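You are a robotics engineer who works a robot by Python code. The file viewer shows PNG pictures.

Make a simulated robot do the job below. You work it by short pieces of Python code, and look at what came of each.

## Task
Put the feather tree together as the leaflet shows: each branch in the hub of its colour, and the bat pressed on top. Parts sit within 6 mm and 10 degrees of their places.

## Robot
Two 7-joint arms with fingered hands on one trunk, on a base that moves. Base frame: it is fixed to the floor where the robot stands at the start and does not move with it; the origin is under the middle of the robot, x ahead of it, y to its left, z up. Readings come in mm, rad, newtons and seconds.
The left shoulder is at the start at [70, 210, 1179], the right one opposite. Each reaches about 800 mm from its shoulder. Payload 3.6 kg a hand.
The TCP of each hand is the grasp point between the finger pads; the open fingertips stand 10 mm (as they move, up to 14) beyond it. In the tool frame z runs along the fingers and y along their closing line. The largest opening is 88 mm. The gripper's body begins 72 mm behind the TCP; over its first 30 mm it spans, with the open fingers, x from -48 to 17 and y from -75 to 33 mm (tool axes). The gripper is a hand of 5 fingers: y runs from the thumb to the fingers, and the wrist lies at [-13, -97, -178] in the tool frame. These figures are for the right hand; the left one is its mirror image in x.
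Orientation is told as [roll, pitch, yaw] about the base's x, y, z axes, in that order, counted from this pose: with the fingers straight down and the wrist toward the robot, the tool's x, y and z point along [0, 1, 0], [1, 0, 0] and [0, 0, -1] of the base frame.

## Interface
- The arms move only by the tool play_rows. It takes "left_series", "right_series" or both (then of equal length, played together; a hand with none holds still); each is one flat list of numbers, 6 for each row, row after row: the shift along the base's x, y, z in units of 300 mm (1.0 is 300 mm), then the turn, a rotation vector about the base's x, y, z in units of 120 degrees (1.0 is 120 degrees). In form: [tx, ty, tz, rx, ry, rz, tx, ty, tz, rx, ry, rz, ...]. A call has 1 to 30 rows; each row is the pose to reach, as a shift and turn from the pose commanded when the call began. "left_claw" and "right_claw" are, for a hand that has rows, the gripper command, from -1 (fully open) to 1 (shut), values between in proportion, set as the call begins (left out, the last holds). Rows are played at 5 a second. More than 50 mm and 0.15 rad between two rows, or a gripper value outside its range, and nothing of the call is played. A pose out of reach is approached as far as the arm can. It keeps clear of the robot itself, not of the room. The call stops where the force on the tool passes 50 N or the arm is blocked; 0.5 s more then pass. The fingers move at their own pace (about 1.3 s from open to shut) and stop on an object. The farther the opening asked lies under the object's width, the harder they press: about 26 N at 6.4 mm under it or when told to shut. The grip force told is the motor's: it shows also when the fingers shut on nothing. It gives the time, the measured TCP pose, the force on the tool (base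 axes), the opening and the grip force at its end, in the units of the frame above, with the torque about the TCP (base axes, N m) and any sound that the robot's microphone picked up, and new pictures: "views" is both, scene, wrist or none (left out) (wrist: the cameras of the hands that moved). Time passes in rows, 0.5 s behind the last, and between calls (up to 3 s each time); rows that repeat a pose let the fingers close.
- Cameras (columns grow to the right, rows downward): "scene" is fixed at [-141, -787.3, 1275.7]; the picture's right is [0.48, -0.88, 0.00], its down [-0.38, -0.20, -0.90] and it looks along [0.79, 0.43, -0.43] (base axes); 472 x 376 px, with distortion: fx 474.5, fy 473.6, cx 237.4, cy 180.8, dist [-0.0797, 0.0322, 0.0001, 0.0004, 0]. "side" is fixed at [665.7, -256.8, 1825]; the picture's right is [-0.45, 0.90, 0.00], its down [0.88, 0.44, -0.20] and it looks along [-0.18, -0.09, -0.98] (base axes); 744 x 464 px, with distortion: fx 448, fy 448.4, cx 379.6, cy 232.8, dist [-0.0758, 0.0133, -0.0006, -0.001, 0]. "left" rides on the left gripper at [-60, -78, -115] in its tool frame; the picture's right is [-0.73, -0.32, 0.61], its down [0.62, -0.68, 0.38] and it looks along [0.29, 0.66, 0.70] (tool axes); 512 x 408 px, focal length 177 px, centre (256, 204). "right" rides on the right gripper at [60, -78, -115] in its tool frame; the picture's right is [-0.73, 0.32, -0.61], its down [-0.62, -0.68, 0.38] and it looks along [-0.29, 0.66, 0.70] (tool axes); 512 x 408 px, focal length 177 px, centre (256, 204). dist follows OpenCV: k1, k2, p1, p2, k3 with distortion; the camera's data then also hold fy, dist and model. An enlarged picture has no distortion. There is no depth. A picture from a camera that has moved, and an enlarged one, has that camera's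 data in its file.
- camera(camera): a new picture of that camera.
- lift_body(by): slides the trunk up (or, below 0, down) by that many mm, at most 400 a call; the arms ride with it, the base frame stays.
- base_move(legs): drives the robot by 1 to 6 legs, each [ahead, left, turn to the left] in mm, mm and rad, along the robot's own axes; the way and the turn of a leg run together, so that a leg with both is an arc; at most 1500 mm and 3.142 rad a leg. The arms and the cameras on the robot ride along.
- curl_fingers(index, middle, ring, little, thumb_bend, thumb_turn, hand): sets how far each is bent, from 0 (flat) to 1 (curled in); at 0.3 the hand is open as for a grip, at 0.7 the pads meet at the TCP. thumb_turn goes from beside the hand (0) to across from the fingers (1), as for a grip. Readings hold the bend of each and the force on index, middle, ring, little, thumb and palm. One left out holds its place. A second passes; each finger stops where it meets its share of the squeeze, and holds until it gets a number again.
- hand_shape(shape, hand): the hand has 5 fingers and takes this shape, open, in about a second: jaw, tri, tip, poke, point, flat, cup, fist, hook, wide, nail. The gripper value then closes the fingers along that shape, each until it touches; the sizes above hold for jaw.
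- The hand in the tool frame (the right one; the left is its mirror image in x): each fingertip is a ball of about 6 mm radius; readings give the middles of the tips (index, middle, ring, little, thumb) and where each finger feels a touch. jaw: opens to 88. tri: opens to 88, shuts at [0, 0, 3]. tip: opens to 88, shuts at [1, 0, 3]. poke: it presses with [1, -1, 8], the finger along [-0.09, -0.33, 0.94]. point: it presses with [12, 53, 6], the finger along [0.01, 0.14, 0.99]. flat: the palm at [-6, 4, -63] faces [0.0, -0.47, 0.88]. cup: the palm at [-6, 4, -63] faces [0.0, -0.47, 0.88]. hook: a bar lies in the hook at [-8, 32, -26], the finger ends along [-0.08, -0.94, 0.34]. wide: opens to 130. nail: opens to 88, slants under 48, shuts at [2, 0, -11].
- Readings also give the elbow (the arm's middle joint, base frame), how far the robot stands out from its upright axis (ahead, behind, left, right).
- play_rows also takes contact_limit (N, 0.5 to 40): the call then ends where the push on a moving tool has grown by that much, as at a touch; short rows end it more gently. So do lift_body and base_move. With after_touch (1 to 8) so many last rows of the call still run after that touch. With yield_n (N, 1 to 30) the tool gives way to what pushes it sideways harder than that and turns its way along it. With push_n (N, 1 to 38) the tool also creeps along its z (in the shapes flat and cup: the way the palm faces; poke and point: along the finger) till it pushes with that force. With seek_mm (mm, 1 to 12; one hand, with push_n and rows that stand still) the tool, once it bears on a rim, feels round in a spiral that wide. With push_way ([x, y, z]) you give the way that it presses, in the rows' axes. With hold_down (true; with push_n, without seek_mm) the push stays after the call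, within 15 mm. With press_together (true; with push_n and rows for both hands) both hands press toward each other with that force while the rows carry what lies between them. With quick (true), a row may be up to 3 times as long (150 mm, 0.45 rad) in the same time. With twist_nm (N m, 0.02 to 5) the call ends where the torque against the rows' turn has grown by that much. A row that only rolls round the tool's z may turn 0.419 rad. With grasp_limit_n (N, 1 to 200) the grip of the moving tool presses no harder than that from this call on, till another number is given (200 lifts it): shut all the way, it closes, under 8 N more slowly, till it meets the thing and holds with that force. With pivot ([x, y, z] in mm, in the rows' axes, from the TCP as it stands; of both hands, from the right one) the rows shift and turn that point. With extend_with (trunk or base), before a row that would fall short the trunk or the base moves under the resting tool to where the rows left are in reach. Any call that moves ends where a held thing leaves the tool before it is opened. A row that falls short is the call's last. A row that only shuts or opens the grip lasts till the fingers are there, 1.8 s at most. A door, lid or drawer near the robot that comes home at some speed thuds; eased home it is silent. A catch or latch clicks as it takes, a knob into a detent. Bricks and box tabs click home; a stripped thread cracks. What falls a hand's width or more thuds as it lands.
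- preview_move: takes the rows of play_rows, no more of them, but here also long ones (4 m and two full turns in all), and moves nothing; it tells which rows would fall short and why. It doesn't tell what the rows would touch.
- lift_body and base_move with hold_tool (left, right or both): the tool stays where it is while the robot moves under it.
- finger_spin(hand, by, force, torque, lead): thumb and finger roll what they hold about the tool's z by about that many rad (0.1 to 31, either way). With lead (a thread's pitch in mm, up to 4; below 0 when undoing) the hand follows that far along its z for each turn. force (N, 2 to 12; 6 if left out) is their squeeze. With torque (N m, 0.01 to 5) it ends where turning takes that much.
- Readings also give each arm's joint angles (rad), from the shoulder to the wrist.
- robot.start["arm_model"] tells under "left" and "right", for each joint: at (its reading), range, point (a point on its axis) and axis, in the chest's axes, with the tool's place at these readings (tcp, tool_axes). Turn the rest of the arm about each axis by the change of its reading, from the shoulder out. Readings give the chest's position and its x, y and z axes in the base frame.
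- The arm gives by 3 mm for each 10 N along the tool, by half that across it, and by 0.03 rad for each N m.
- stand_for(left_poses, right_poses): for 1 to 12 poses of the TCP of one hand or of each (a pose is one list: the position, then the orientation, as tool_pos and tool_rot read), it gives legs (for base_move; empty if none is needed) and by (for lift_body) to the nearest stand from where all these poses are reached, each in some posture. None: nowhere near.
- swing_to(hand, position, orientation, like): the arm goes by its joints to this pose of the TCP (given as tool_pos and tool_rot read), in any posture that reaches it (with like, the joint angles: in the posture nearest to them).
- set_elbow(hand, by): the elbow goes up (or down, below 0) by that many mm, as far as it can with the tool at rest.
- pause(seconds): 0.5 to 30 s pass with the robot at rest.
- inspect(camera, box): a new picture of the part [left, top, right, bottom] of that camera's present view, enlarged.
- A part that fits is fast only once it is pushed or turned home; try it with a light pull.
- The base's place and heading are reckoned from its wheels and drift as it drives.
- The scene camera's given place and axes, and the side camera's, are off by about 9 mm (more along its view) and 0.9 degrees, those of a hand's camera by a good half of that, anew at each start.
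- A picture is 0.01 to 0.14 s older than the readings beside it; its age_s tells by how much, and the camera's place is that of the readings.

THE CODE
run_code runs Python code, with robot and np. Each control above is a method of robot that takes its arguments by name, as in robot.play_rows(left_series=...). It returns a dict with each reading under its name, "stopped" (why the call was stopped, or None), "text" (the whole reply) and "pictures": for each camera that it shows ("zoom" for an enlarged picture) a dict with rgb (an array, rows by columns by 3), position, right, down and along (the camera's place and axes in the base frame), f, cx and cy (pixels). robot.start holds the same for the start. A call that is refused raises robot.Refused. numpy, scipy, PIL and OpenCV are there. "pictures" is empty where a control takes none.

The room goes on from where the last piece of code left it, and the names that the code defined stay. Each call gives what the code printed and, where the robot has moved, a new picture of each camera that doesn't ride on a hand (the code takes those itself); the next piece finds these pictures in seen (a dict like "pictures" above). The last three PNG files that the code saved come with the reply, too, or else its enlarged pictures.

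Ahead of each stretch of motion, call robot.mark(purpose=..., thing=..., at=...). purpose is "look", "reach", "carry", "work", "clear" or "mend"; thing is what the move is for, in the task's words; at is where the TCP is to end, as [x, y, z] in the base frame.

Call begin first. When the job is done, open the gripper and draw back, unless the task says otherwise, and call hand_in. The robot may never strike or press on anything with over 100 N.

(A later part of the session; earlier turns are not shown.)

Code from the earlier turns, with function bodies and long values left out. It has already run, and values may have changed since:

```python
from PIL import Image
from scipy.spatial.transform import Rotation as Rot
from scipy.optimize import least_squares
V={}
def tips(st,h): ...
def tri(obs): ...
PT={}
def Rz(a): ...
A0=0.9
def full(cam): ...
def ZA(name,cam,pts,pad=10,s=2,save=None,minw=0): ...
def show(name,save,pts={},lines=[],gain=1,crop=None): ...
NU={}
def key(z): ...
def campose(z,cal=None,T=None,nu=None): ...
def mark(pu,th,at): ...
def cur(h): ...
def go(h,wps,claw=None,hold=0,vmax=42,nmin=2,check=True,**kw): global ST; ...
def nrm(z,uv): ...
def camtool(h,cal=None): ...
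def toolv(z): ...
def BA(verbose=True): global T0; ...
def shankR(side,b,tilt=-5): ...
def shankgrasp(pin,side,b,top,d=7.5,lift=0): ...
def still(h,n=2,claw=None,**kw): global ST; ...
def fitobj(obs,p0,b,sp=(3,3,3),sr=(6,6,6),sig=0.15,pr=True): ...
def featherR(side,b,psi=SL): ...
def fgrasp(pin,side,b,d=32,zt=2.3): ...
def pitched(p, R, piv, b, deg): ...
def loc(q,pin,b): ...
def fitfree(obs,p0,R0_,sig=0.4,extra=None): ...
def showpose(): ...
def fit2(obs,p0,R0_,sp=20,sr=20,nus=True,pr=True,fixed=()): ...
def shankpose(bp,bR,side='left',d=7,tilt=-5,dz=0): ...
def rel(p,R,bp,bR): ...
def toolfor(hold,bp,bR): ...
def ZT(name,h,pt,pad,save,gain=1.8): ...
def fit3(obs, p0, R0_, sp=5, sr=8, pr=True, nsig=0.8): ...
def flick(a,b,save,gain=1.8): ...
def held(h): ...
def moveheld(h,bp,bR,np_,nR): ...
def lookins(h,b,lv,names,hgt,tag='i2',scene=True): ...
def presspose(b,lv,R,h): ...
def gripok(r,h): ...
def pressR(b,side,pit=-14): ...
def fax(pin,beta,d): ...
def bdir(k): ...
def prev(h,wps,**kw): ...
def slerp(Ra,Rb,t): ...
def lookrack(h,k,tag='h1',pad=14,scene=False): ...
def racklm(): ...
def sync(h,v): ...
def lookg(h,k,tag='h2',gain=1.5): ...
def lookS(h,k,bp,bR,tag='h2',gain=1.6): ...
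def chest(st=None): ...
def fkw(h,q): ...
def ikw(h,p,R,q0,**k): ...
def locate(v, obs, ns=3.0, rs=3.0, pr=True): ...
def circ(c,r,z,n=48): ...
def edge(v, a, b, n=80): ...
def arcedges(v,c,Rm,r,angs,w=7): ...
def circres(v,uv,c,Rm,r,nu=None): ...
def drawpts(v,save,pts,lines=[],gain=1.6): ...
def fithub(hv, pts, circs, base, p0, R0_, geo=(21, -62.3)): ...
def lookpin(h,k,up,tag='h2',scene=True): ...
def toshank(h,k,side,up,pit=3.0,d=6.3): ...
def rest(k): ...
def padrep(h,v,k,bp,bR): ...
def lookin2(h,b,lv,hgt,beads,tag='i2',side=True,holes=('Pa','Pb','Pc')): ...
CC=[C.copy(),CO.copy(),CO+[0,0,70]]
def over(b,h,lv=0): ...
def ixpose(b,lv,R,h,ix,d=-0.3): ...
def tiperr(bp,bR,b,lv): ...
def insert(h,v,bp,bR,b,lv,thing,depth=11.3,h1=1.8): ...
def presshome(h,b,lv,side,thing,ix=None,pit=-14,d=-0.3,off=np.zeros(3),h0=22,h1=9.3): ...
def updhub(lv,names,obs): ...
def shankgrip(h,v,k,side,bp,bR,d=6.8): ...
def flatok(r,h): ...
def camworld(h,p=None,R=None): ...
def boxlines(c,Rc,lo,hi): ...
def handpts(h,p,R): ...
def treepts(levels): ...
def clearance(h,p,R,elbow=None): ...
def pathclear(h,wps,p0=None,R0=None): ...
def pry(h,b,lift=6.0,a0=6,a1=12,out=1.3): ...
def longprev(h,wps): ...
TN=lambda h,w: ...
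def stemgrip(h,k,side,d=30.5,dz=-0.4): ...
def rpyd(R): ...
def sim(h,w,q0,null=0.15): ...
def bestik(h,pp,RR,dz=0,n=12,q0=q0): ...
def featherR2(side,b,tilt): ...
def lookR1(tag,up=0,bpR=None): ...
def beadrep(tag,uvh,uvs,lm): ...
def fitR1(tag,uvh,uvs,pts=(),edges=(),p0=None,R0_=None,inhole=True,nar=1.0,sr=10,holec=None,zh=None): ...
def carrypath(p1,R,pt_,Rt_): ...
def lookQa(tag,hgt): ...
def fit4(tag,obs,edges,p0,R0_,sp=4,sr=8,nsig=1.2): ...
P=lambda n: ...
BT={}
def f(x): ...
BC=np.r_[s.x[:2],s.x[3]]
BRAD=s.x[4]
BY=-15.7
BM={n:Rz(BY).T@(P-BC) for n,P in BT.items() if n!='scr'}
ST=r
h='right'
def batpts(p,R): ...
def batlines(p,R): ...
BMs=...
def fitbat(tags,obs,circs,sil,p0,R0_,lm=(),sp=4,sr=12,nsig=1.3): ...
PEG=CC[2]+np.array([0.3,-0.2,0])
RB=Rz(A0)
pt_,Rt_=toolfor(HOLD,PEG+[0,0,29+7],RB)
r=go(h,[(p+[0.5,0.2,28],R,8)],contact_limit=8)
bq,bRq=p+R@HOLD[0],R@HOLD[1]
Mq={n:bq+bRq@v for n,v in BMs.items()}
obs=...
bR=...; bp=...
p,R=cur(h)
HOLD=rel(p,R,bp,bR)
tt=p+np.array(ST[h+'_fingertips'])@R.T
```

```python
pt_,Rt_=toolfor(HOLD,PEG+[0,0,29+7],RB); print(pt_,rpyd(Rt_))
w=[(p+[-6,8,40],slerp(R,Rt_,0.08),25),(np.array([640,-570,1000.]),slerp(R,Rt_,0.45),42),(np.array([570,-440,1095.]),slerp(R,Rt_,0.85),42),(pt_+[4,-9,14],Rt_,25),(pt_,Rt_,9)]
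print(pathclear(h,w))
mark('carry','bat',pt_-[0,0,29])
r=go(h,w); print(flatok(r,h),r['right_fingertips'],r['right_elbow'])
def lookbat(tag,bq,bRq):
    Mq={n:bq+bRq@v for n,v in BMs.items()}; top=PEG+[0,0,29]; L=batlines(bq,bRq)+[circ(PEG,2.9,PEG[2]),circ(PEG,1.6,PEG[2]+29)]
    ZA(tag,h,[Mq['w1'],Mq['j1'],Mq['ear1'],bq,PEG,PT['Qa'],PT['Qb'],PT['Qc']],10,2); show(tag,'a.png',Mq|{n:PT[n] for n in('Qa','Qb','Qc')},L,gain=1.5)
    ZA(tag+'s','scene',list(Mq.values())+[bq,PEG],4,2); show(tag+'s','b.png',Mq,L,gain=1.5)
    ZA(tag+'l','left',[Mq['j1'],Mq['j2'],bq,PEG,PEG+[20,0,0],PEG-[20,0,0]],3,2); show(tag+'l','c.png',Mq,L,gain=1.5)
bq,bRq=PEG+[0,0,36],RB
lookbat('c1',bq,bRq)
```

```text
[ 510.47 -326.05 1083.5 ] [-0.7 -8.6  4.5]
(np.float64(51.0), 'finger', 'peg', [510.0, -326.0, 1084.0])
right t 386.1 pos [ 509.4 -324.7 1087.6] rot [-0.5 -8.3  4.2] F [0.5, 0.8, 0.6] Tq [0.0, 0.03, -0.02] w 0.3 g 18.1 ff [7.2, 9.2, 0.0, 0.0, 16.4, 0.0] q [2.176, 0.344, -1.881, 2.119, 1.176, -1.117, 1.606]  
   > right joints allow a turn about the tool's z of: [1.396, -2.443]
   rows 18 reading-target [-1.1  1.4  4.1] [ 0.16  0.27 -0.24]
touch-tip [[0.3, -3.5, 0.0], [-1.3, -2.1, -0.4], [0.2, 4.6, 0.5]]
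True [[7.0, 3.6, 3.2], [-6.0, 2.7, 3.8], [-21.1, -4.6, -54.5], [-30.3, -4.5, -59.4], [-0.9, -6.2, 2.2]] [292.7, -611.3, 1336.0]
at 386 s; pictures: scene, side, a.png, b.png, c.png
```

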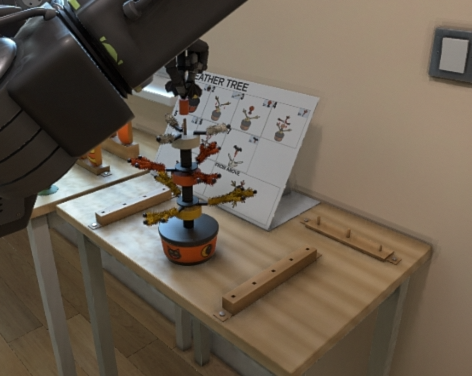

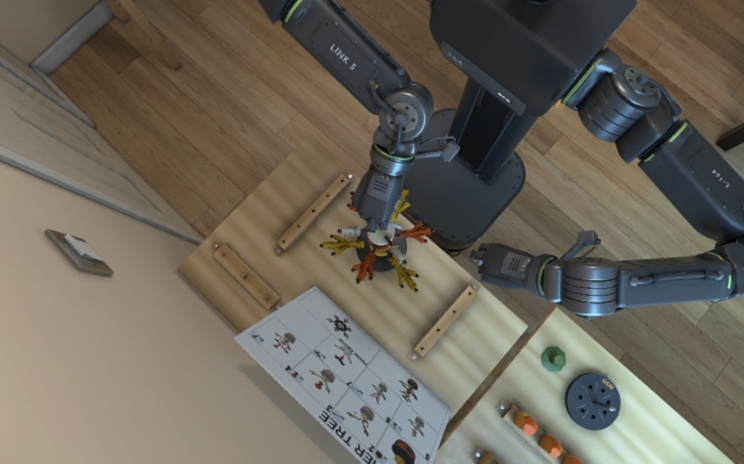

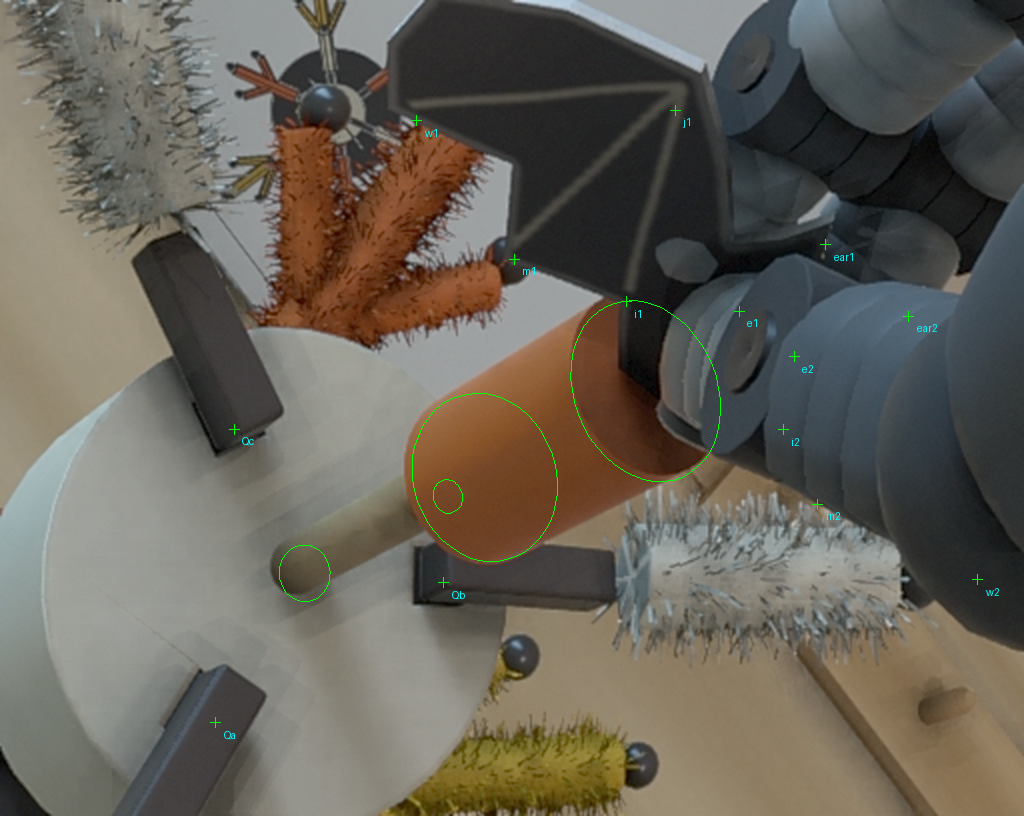

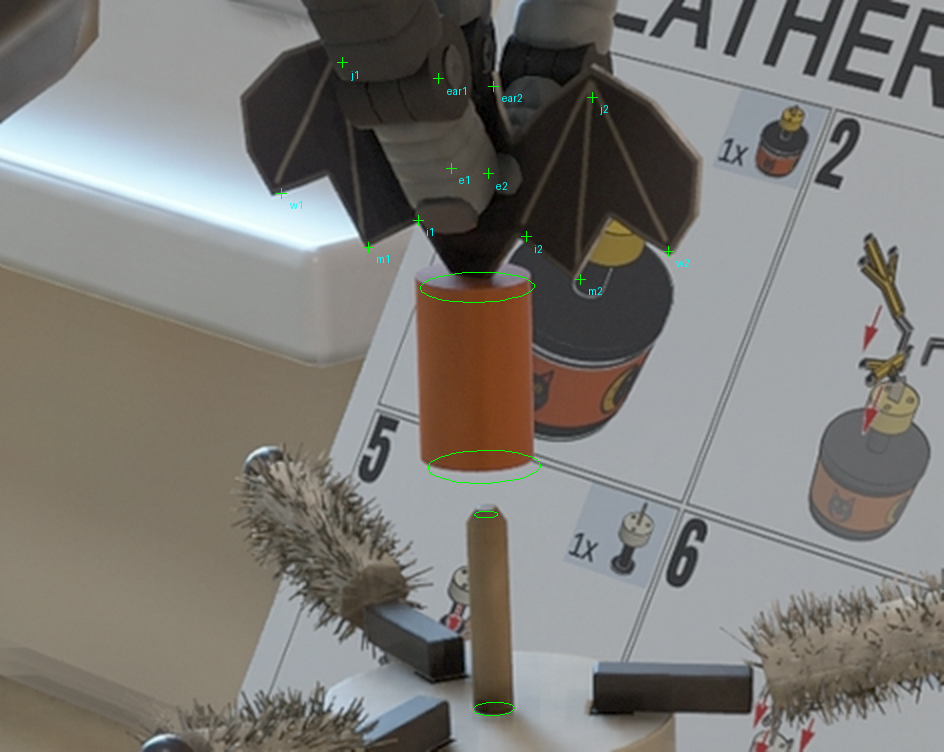

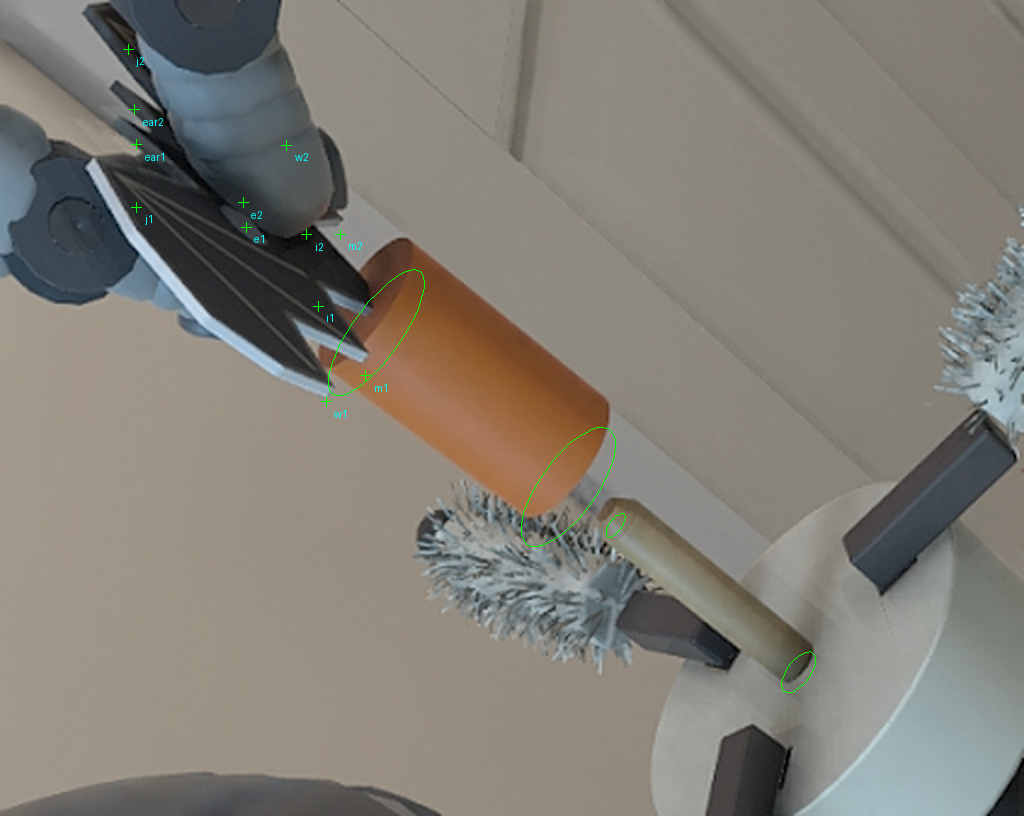

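```python
PTOP=tri([('c1s',(486,507)),('pT',(740,428))]); PBASE=tri([('c1s',(492,708)),('pT',(741,525))]); print(PTOP,PBASE,PEG)
obs=[('c1',n,uv) for n,uv in {'w1':(410,105),'j1':(684,89),'m1':(518,245),'i1':(631,290)}.items()]+[('c1s',n,uv) for n,uv in {'w1':(278,184),'m1':(365,238),'j2':(591,80),'w2':(664,244),'m2':(573,270),'i2':(522,226)}.items()]+[('c1l','j1',(111,169))]
cs=[('c1',0,[(404,465),(425,530),(490,564)]),('c1s',0,[(440,467),(475,471),(515,468)]),('c1l',0,[(609,415),(590,468),(555,508)])]
sil=[('c1',[(450,392),(590,308),(560,535),(650,489)]),('c1s',[(417,290),(421,450),(532,290),(535,450)]),('c1l',[(420,248),(600,392),(340,385),(510,505)])]
bp,bR=fitbat(['c1','c1l'],obs,cs,sil,bq,bRq,lm=[('c1',PBASE,(298,567)),('c1l',PBASE,(797,663)),('c1l',PTOP,(611,511))])
print('bottom - peg top',bp-PTOP)
L=batlines(bp,bR)+[circ(PBASE,2.9,PBASE[2]),circ(PTOP,1.6,PTOP[2])]; Mq={n:bp+bR@v for n,v in BMs.items()}
show('c1','a.png',Mq,L,gain=1.5); show('c1s','b.png',Mq,L,gain=1.5); show('c1l','c.png',Mq,L,gain=1.5)
```

```text
[ 509.48 -326.32 1034.64] [ 509.33 -326.26 1004.7 ] [ 509.35 -326.36 1004.58]
bottom [ 507.89 -326.28 1042.36] ypr [1.15 1.34 0.15] axis [ 0.02 -0.    1.  ] nu [ 0.5  1.   1.4 -0.3 -0.   0.1 -0.5  0.4  2.3 -0.2 -0.1 -0.2] sd [0.14 0.12 0.09 0.17 0.26 0.42] 
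 res [ 1.4 -0.2 -0.4 -0.  -1.1  0.7 -0.6  0.   0.3 -1.4 -0.2 -1.3  0.2  2.1  0.5 -1.9  1.6 -0.8  0.6 -0.5  0.9  1.9 -0.8 -0.   1.2  0.2 -2.1 -0.6  0.7
  0.6  0.4 -1.  -0.8 -0.2 -0.5  0.3  0.4  0.9 -0.1  0.3  0.  -0.5 -0.1  1.   0.9  0.3  1.   2.5 -0.6]
bottom - peg top [-1.59  0.04  7.72]
at 386 s; pictures: a.png, b.png, c.png
```

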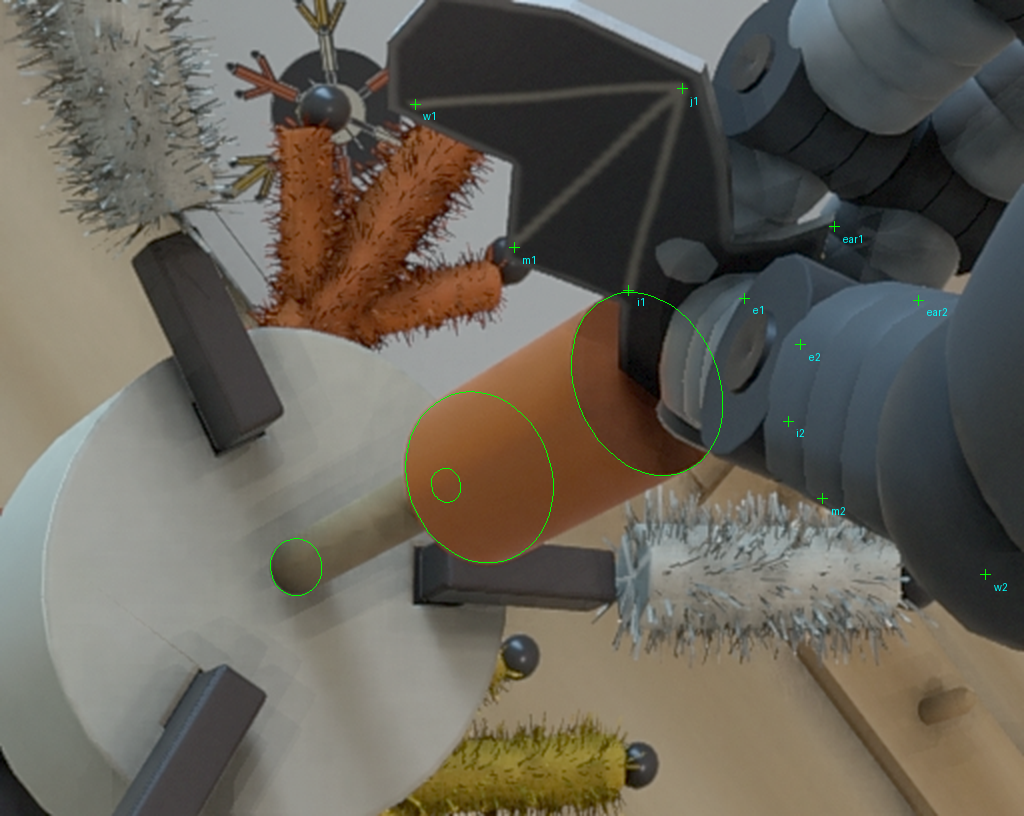

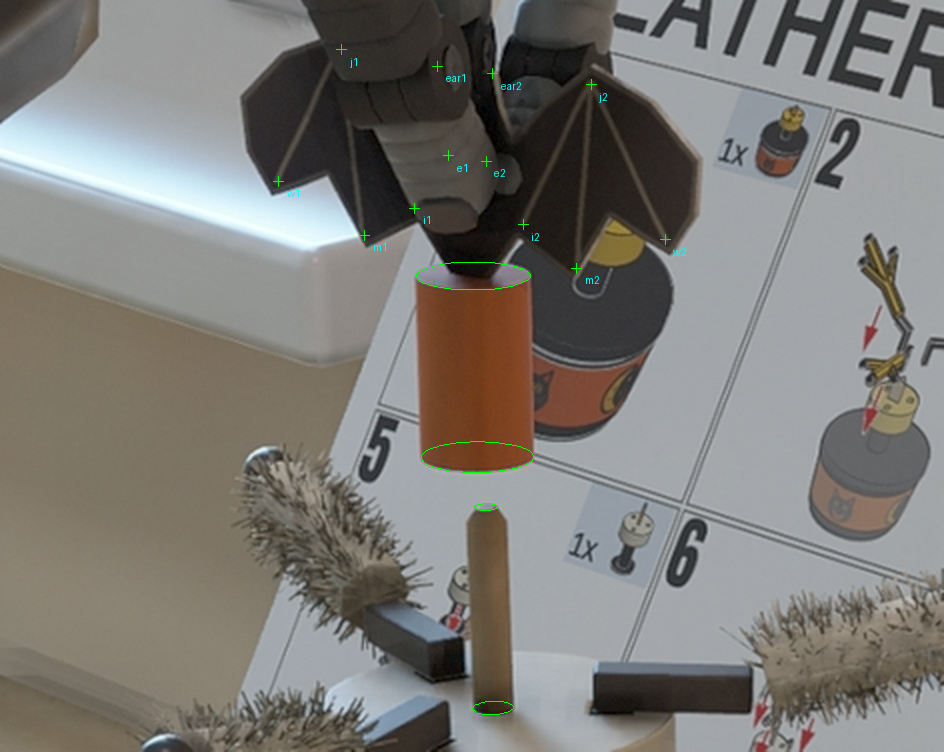

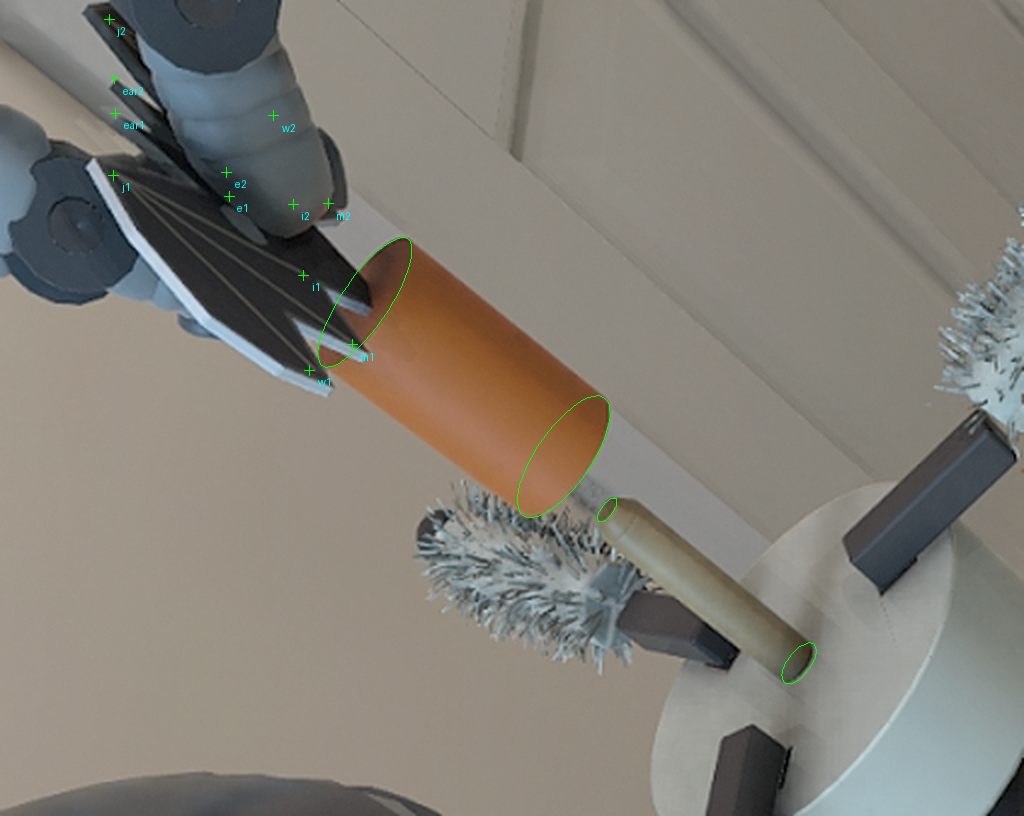

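```python
sync(h,'c1'); p1,R1=moveheld(h,bp,bR,PTOP+[0,0,2.2],RB); p2=p1-[0,0,14]; z0=np.array(ST[h+'_tool_pos']); bz0=bp[2]
mark('carry','bat',p2)
r=go(h,[(p1,R1,2.6),(p2,R1,3.2)],contact_limit=4); flatok(r,h)
dz=np.array(r[h+'_tool_pos'])-z0; print('moved',dz,'bottom over hub',bz0+dz[2]-PBASE[2])
bq=np.r_[PTOP[:2],bz0+dz[2]]; lookbat('c2',bq,RB)
```

```text
right t 388.2 pos [ 510.1 -324.2 1067.1] rot [-0.9 -9.9  4.4] F [-0.7, -0.9, 0.2] Tq [0.01, -0.01, 0.01] w 0.3 g 17.7 ff [7.2, 9.1, 0.1, 0.0, 16.3, 0.0] q [2.136, 0.33, -1.909, 2.143, 1.073, -1.129, 1.676]  
   > right joints allow a turn about the tool's z of: [1.396, -2.443]
   rows 9 reading-target [-0.4  1.3  0.8] [ 0.06 -0.01 -0.23]
touch-tip [[-0.9, -3.6, -0.2], [-1.1, -3.3, -0.1], [-0.4, 4.9, 0.5]]
moved [  0.7   0.5 -20.5] bottom over hub 17.158638563707314
at 388 s; pictures: scene, side, a.png, b.png, c.png
```

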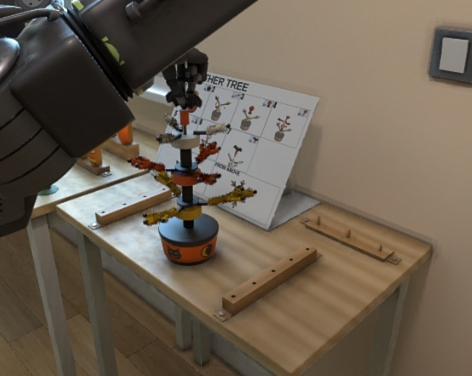

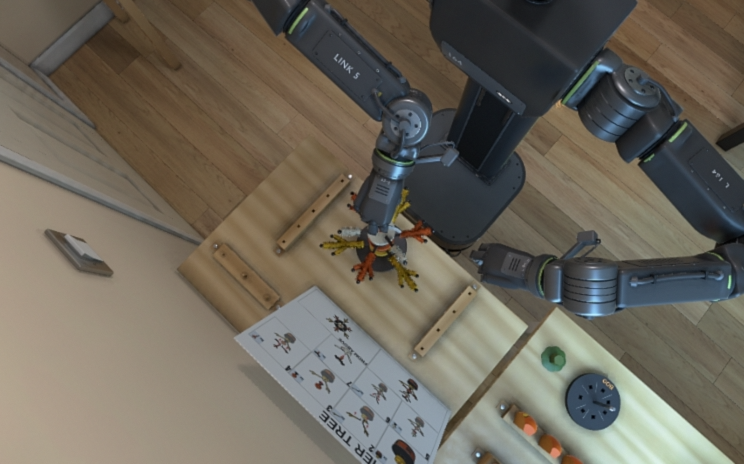

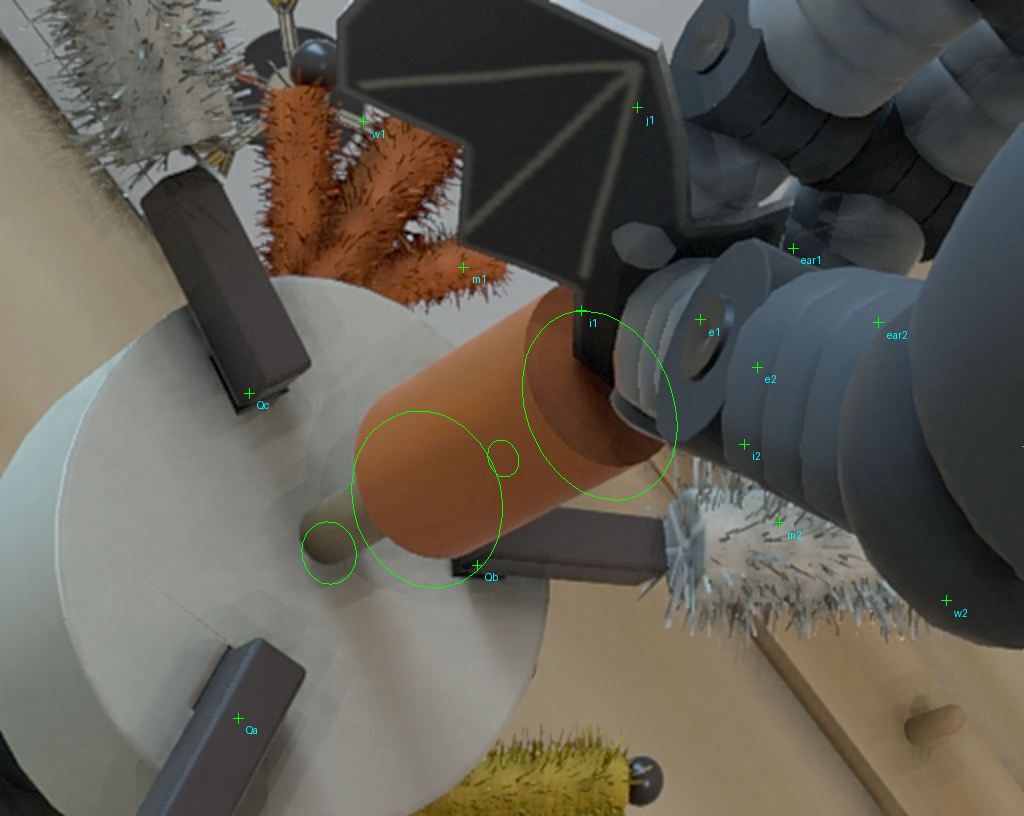

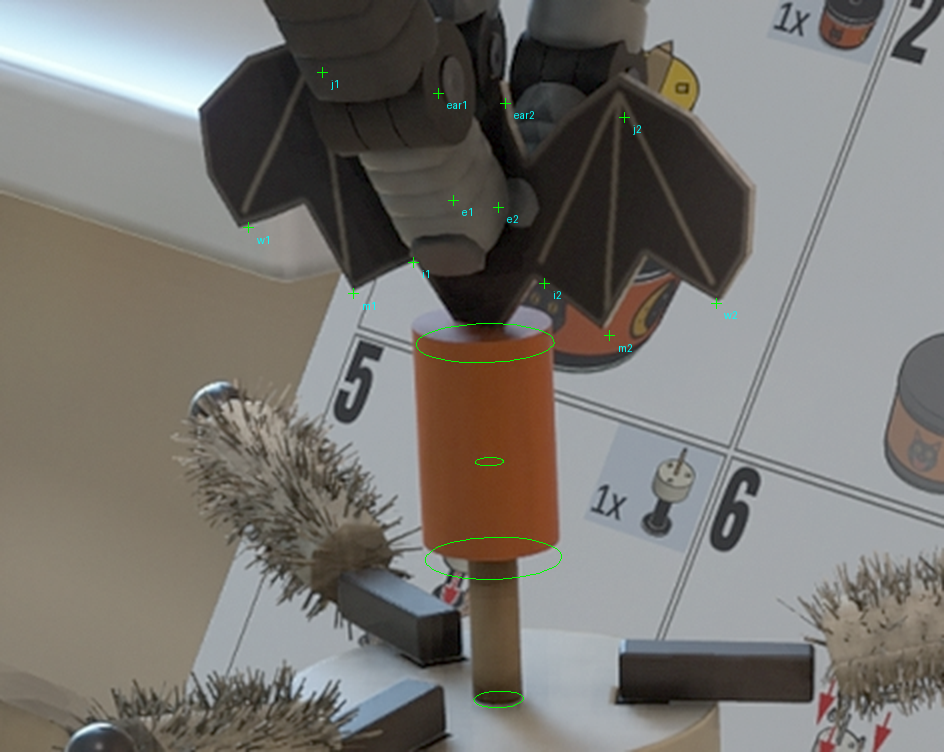

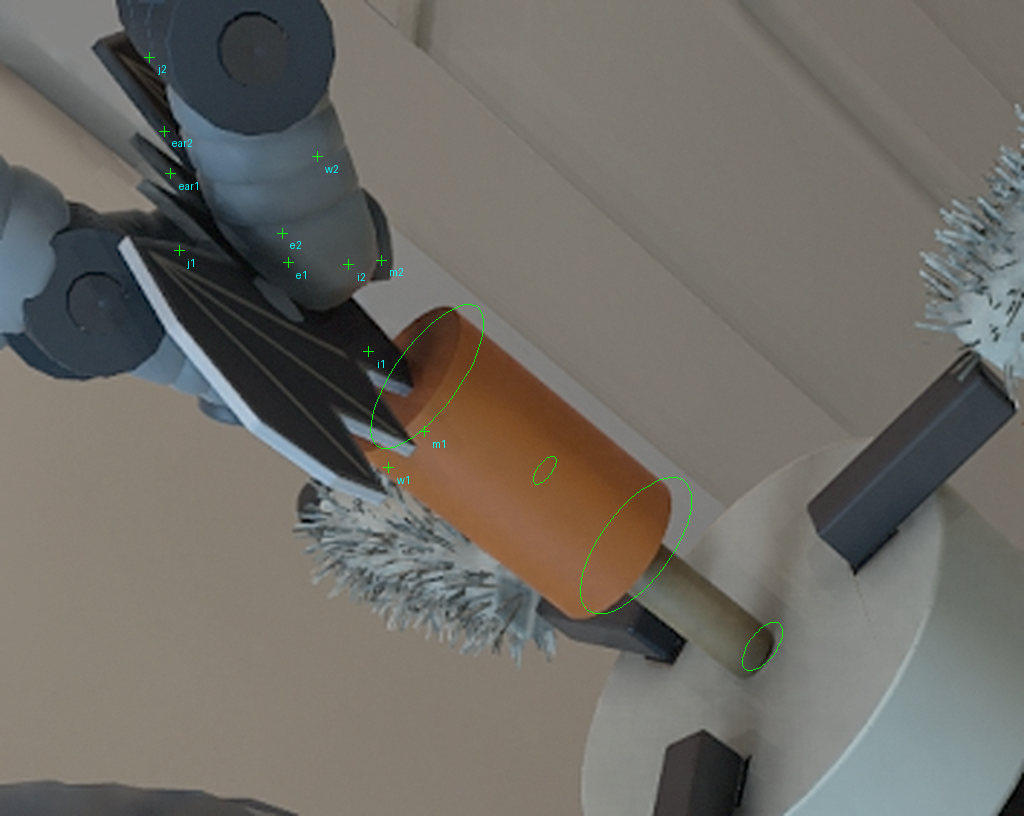

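```python
p,R=cur(h); z0=np.array(ST[h+'_tool_pos']); e0=p.copy()
mark('work','bat',p-[0,0,12])
r=go(h,[(p+[0,-0.2,-18.5],R,2.0)],contact_limit=12); flatok(r,h); print(r['right_fingertips'])
dz=np.array(r[h+'_tool_pos'])-z0; print('moved',dz)
bq=np.r_[PTOP[:2],PBASE[2]+18.7+dz[2]]; lookbat('c3',bq,RB)
```

```text
right t 390.5 pos [ 510.7 -324.3 1061.5] rot [ -0.7 -10.1   4.5] F [-0.1, 0.6, 3.5] Tq [0.0, 0.01, 0.02] w 0.3 g 18.4 ff [7.8, 10.2, 0.1, 0.0, 18.3, 0.0] q [2.128, 0.325, -1.927, 2.15, 1.044, -1.121, 1.7] STOP stopped in row 9 (right hand): the force on the tool changed by as much as was asked; the commanded pose now lies on the row's line, as far along as the tool got
   > right joints allow a turn about the tool's z of: [1.396, -0.873]
   > heard: snap
   > stopped in row 9 (right hand): the force on the tool changed by as much as was asked; the commanded pose now lies on the row's line, as far along as the tool got
   rows 11 reading-target [ 0.2  1.4 13.7] [ 0.19 -0.23 -0.09]
touch-tip [[0.4, -3.6, 0.2], [-1.5, -1.7, -0.8], [0.5, 3.4, 0.2]]
[[7.0, 3.6, 3.2], [-6.0, 2.7, 3.8], [-21.1, -4.6, -54.5], [-30.3, -4.5, -59.4], [-0.1, -5.4, 1.8]]
moved [ 0.6 -0.1 -5.6]
at 390 s; pictures: scene, side, a.png, b.png, c.png
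```

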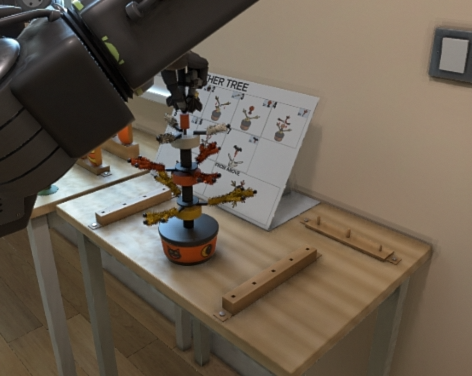

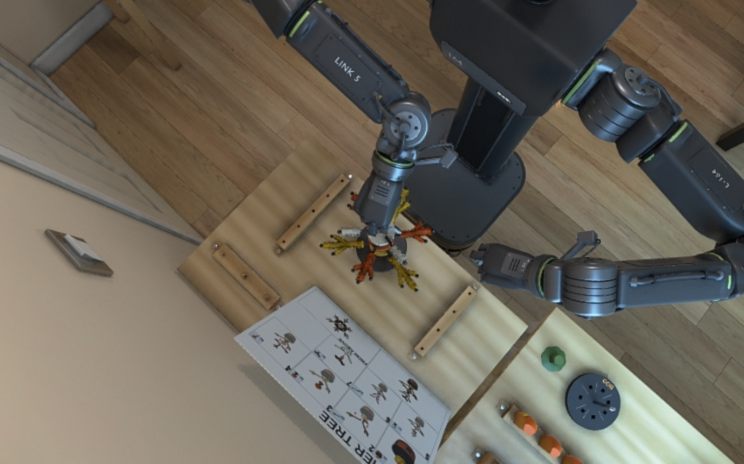

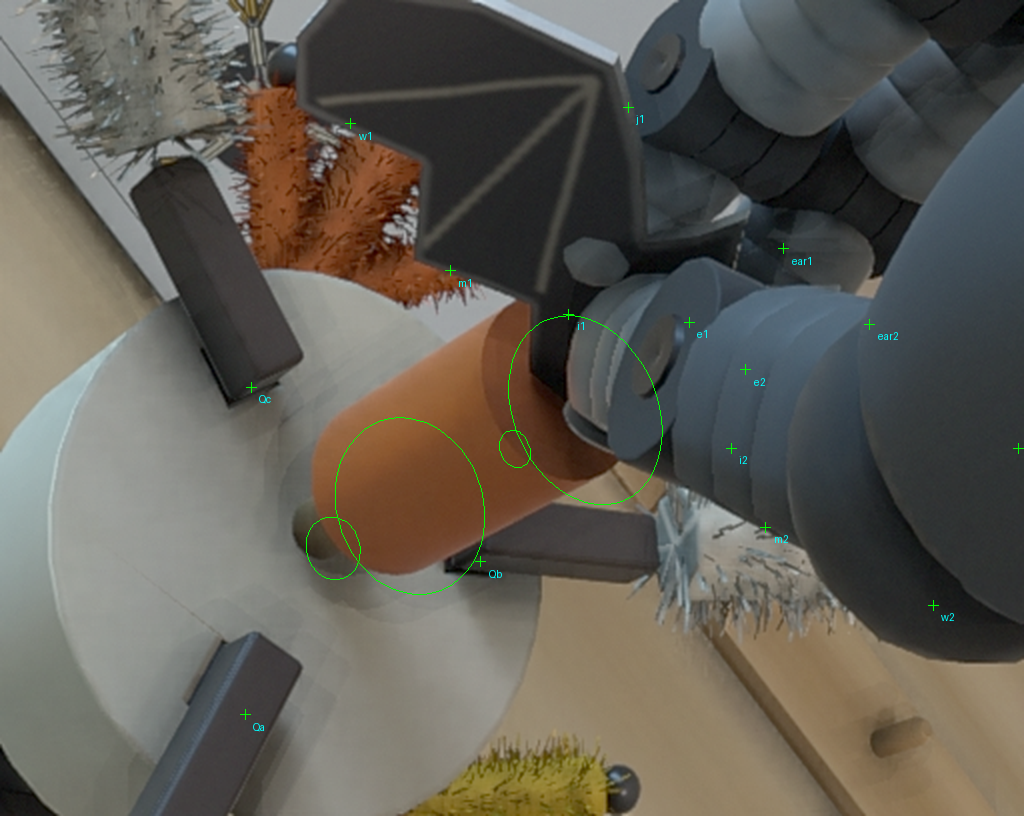

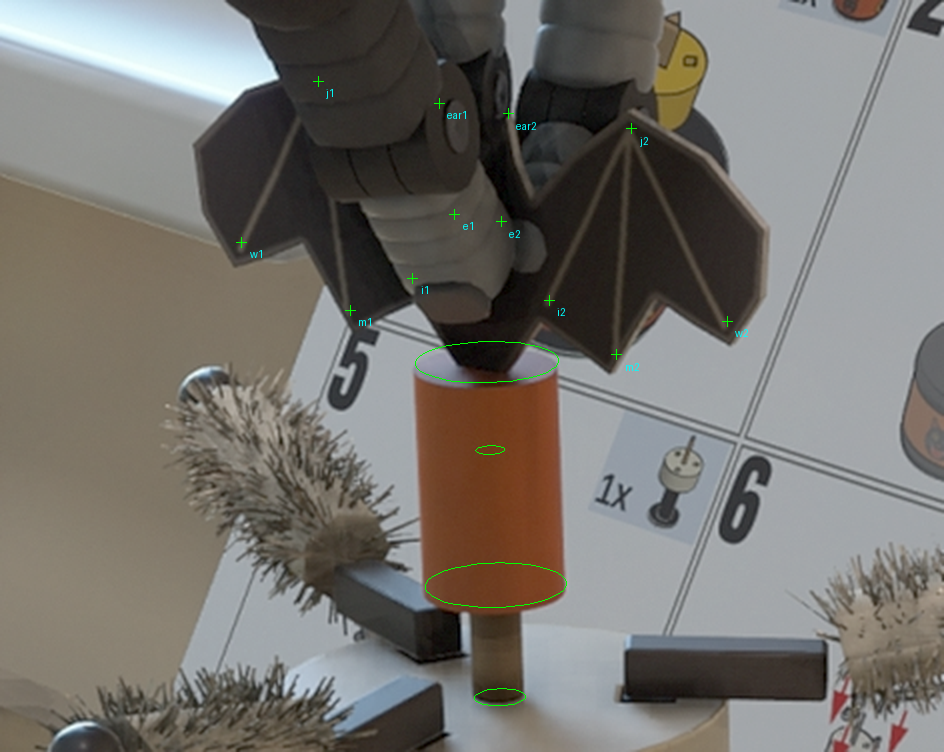

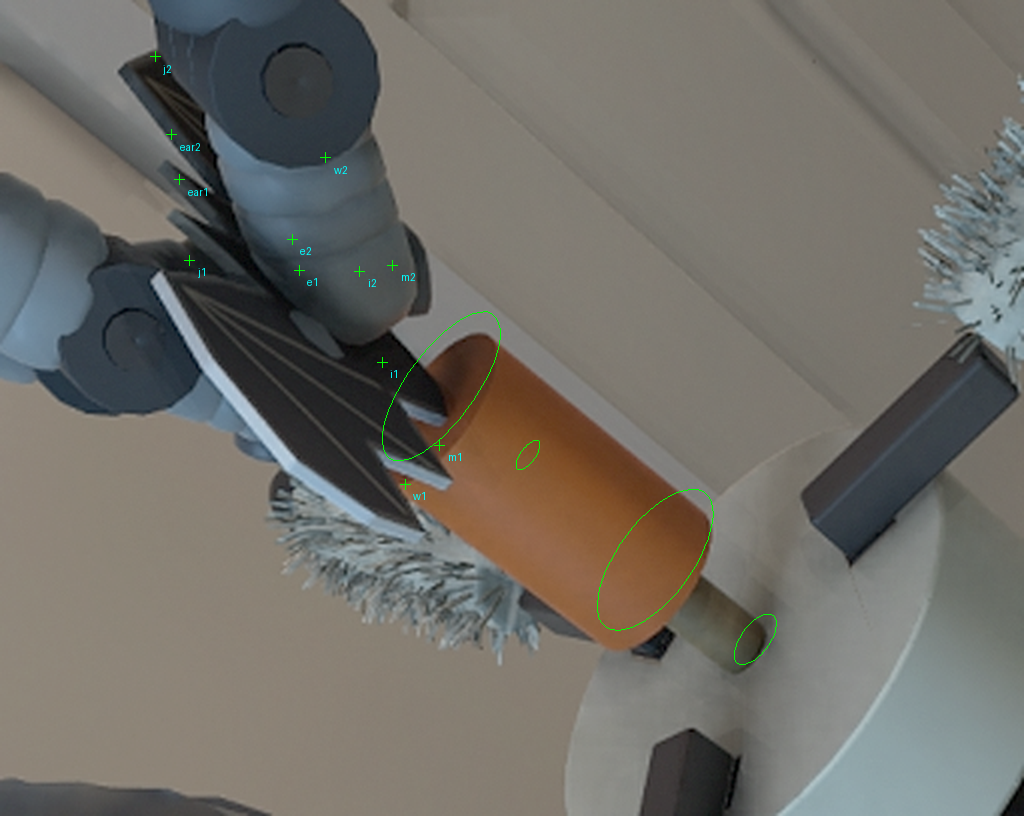

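```python
print([k_ for k_ in V if 'eaf' in k_.lower() or k_.startswith('lf')]); print(len(V), list(V)[:80])
z=robot.inspect(camera='scene',box=[195,125,275,189])['pictures']['zoom']; Image.fromarray(z['rgb']).resize((1180,940),Image.LANCZOS).save('a.png')
z=robot.inspect(camera='side',box=[305,305,385,375])['pictures']['zoom']; Image.fromarray(z['rgb']).resize((z['rgb'].shape[1]*2,z['rgb'].shape[0]*2),Image.LANCZOS).save('b.png')
z=full('right'); Image.fromarray(z['rgb']).resize((1024,816),Image.LANCZOS).save('c.png')
```

```text
[]
166 ['sdR', 'sdL', 'sdP', 'sdH', 'scR', 'scL', 'scP', 'scH', 'lL', 'rR', 'rL', 'rP', 'sdRH', 'scLH', 'scS', 'sdB', 'scB', 'rS', 'lS', 'l1', 'r1', 'l1P', 'l1H', 'l1L', 'r1R', 'sc1LH', 'sd1LH', 'h1', 'h1b', 'g1', 'i1', 'i1s', 'k1', 'k2', 'k3', 'g2', 'g2s', 'g3', 'g3s', 'g4', 'g4s', 'g5', 'g5s', 'g6', 'g6s', 'g7', 'g7s', 'g8s', 'g8t', 'g8', 'g9s', 'g9', 'g9u', 'g9t', 'm1', 'm2', 'm3', 'm4', 'm5', 'n1', 'n2', 'n3', 'n4', 'n3old', 'n5', 'n6', 'n5old', 'n6old', 'i1t', 'i2', 'i2s', 'h2', 'c1', 'g1n', 'g1ns', 'h2s', 'h2t', 'i2t', 'h1f', 'h1H']
at 390 s; pictures: a.png, b.png, c.png
```

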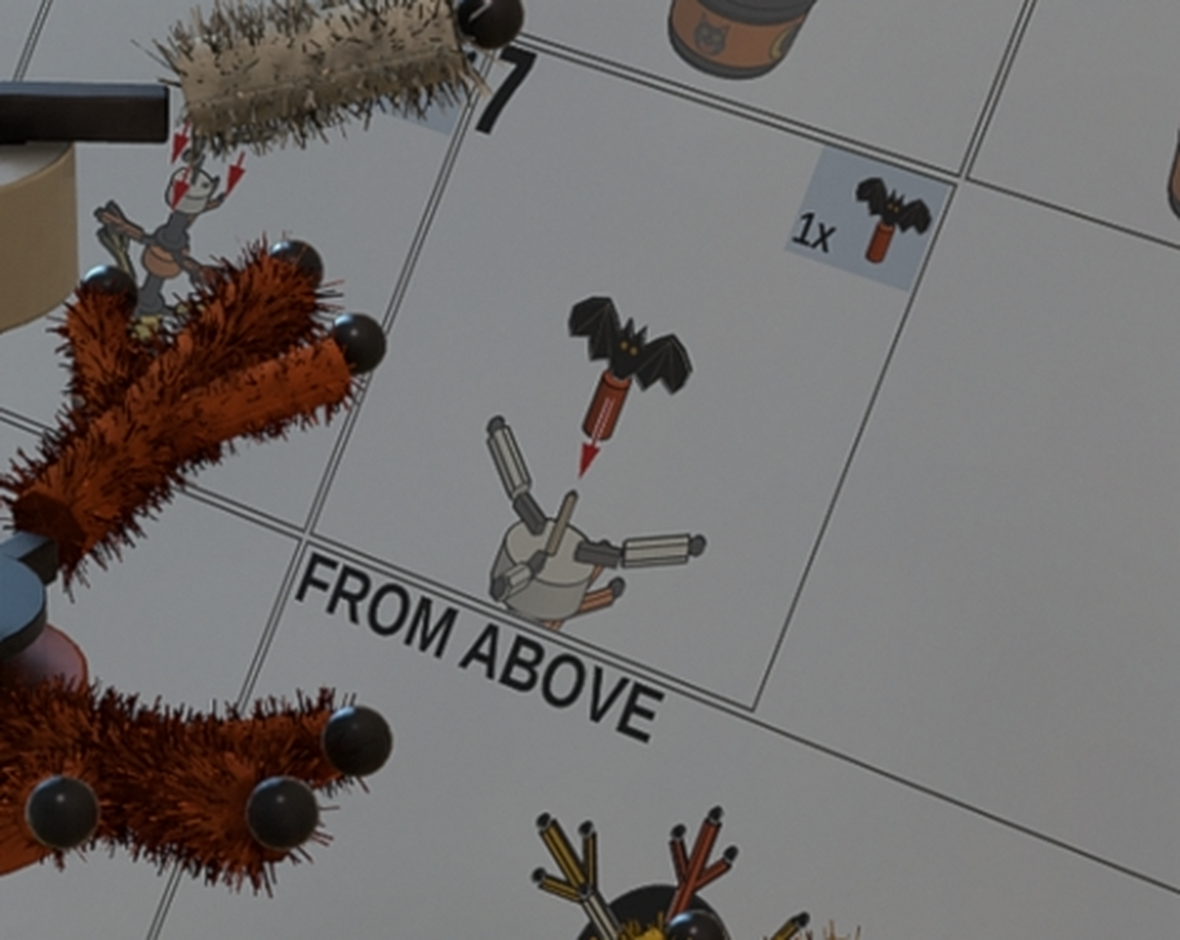

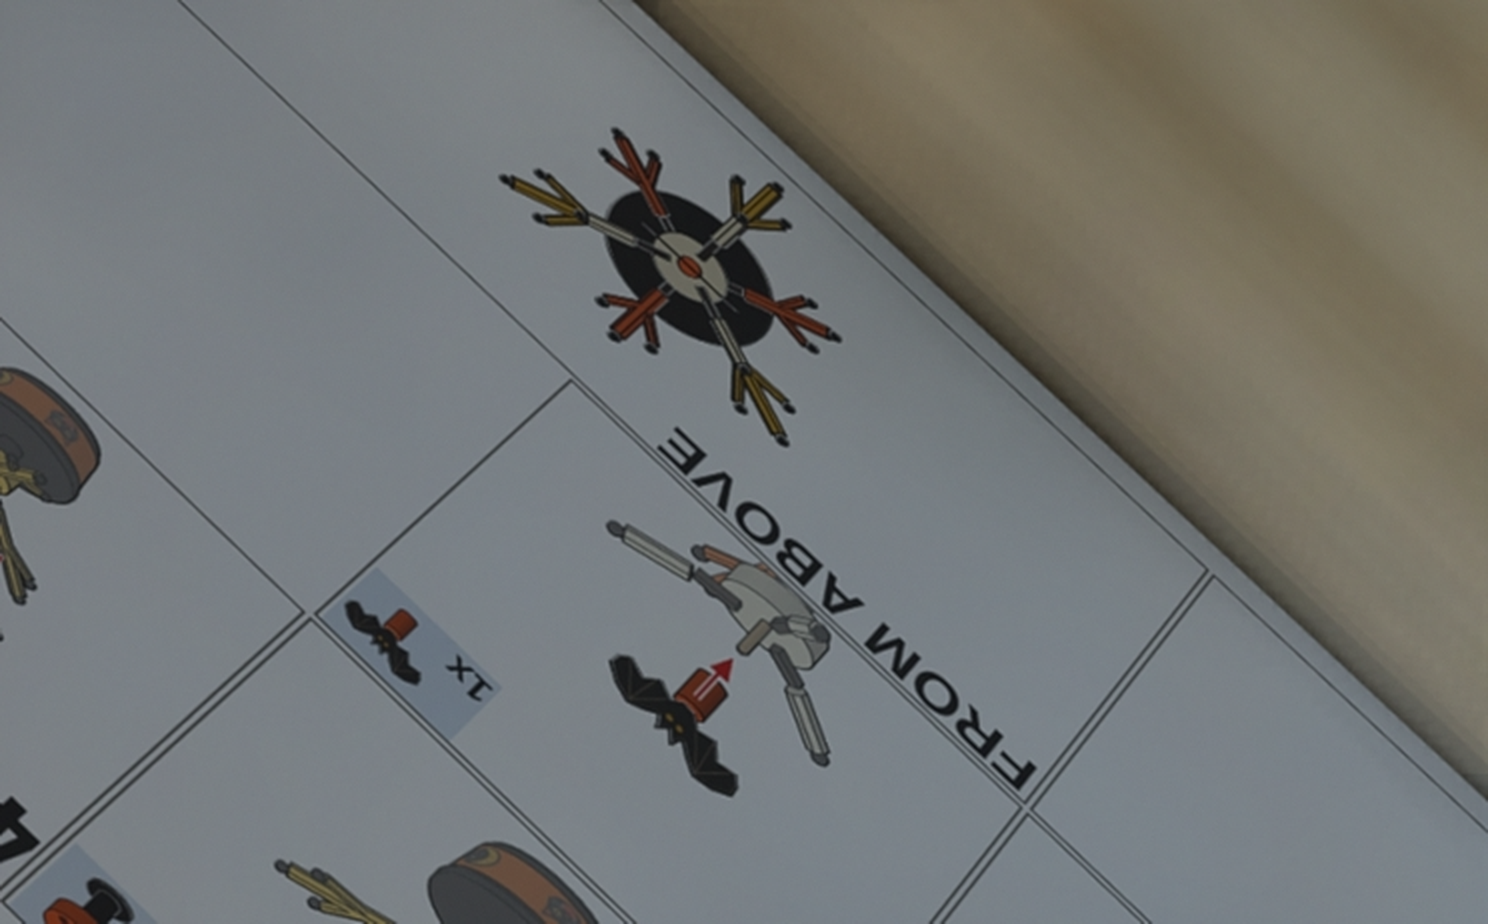

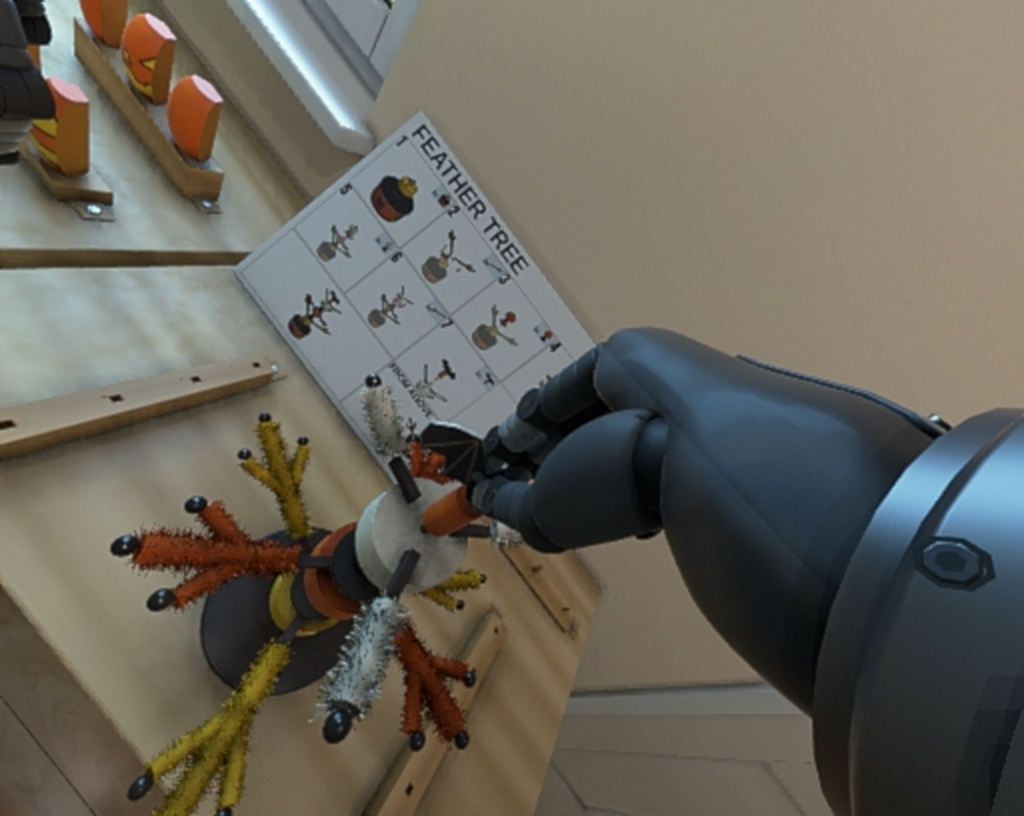

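```python
z=robot.inspect(camera='right',box=[135,135,180,175])['pictures']['zoom']; im=Image.fromarray(z['rgb']); im=im.resize((im.width*2,im.height*2),Image.LANCZOS).rotate(52,Image.BICUBIC,expand=True); im.save('a.png')
z=robot.inspect(camera='side',box=[360,370,420,420])['pictures']['zoom']; im=Image.fromarray(z['rgb']); im=im.resize((im.width*2,im.height*2),Image.LANCZOS); im.save('b.png')
```

```text
at 390 s; pictures: a.png, b.png
```

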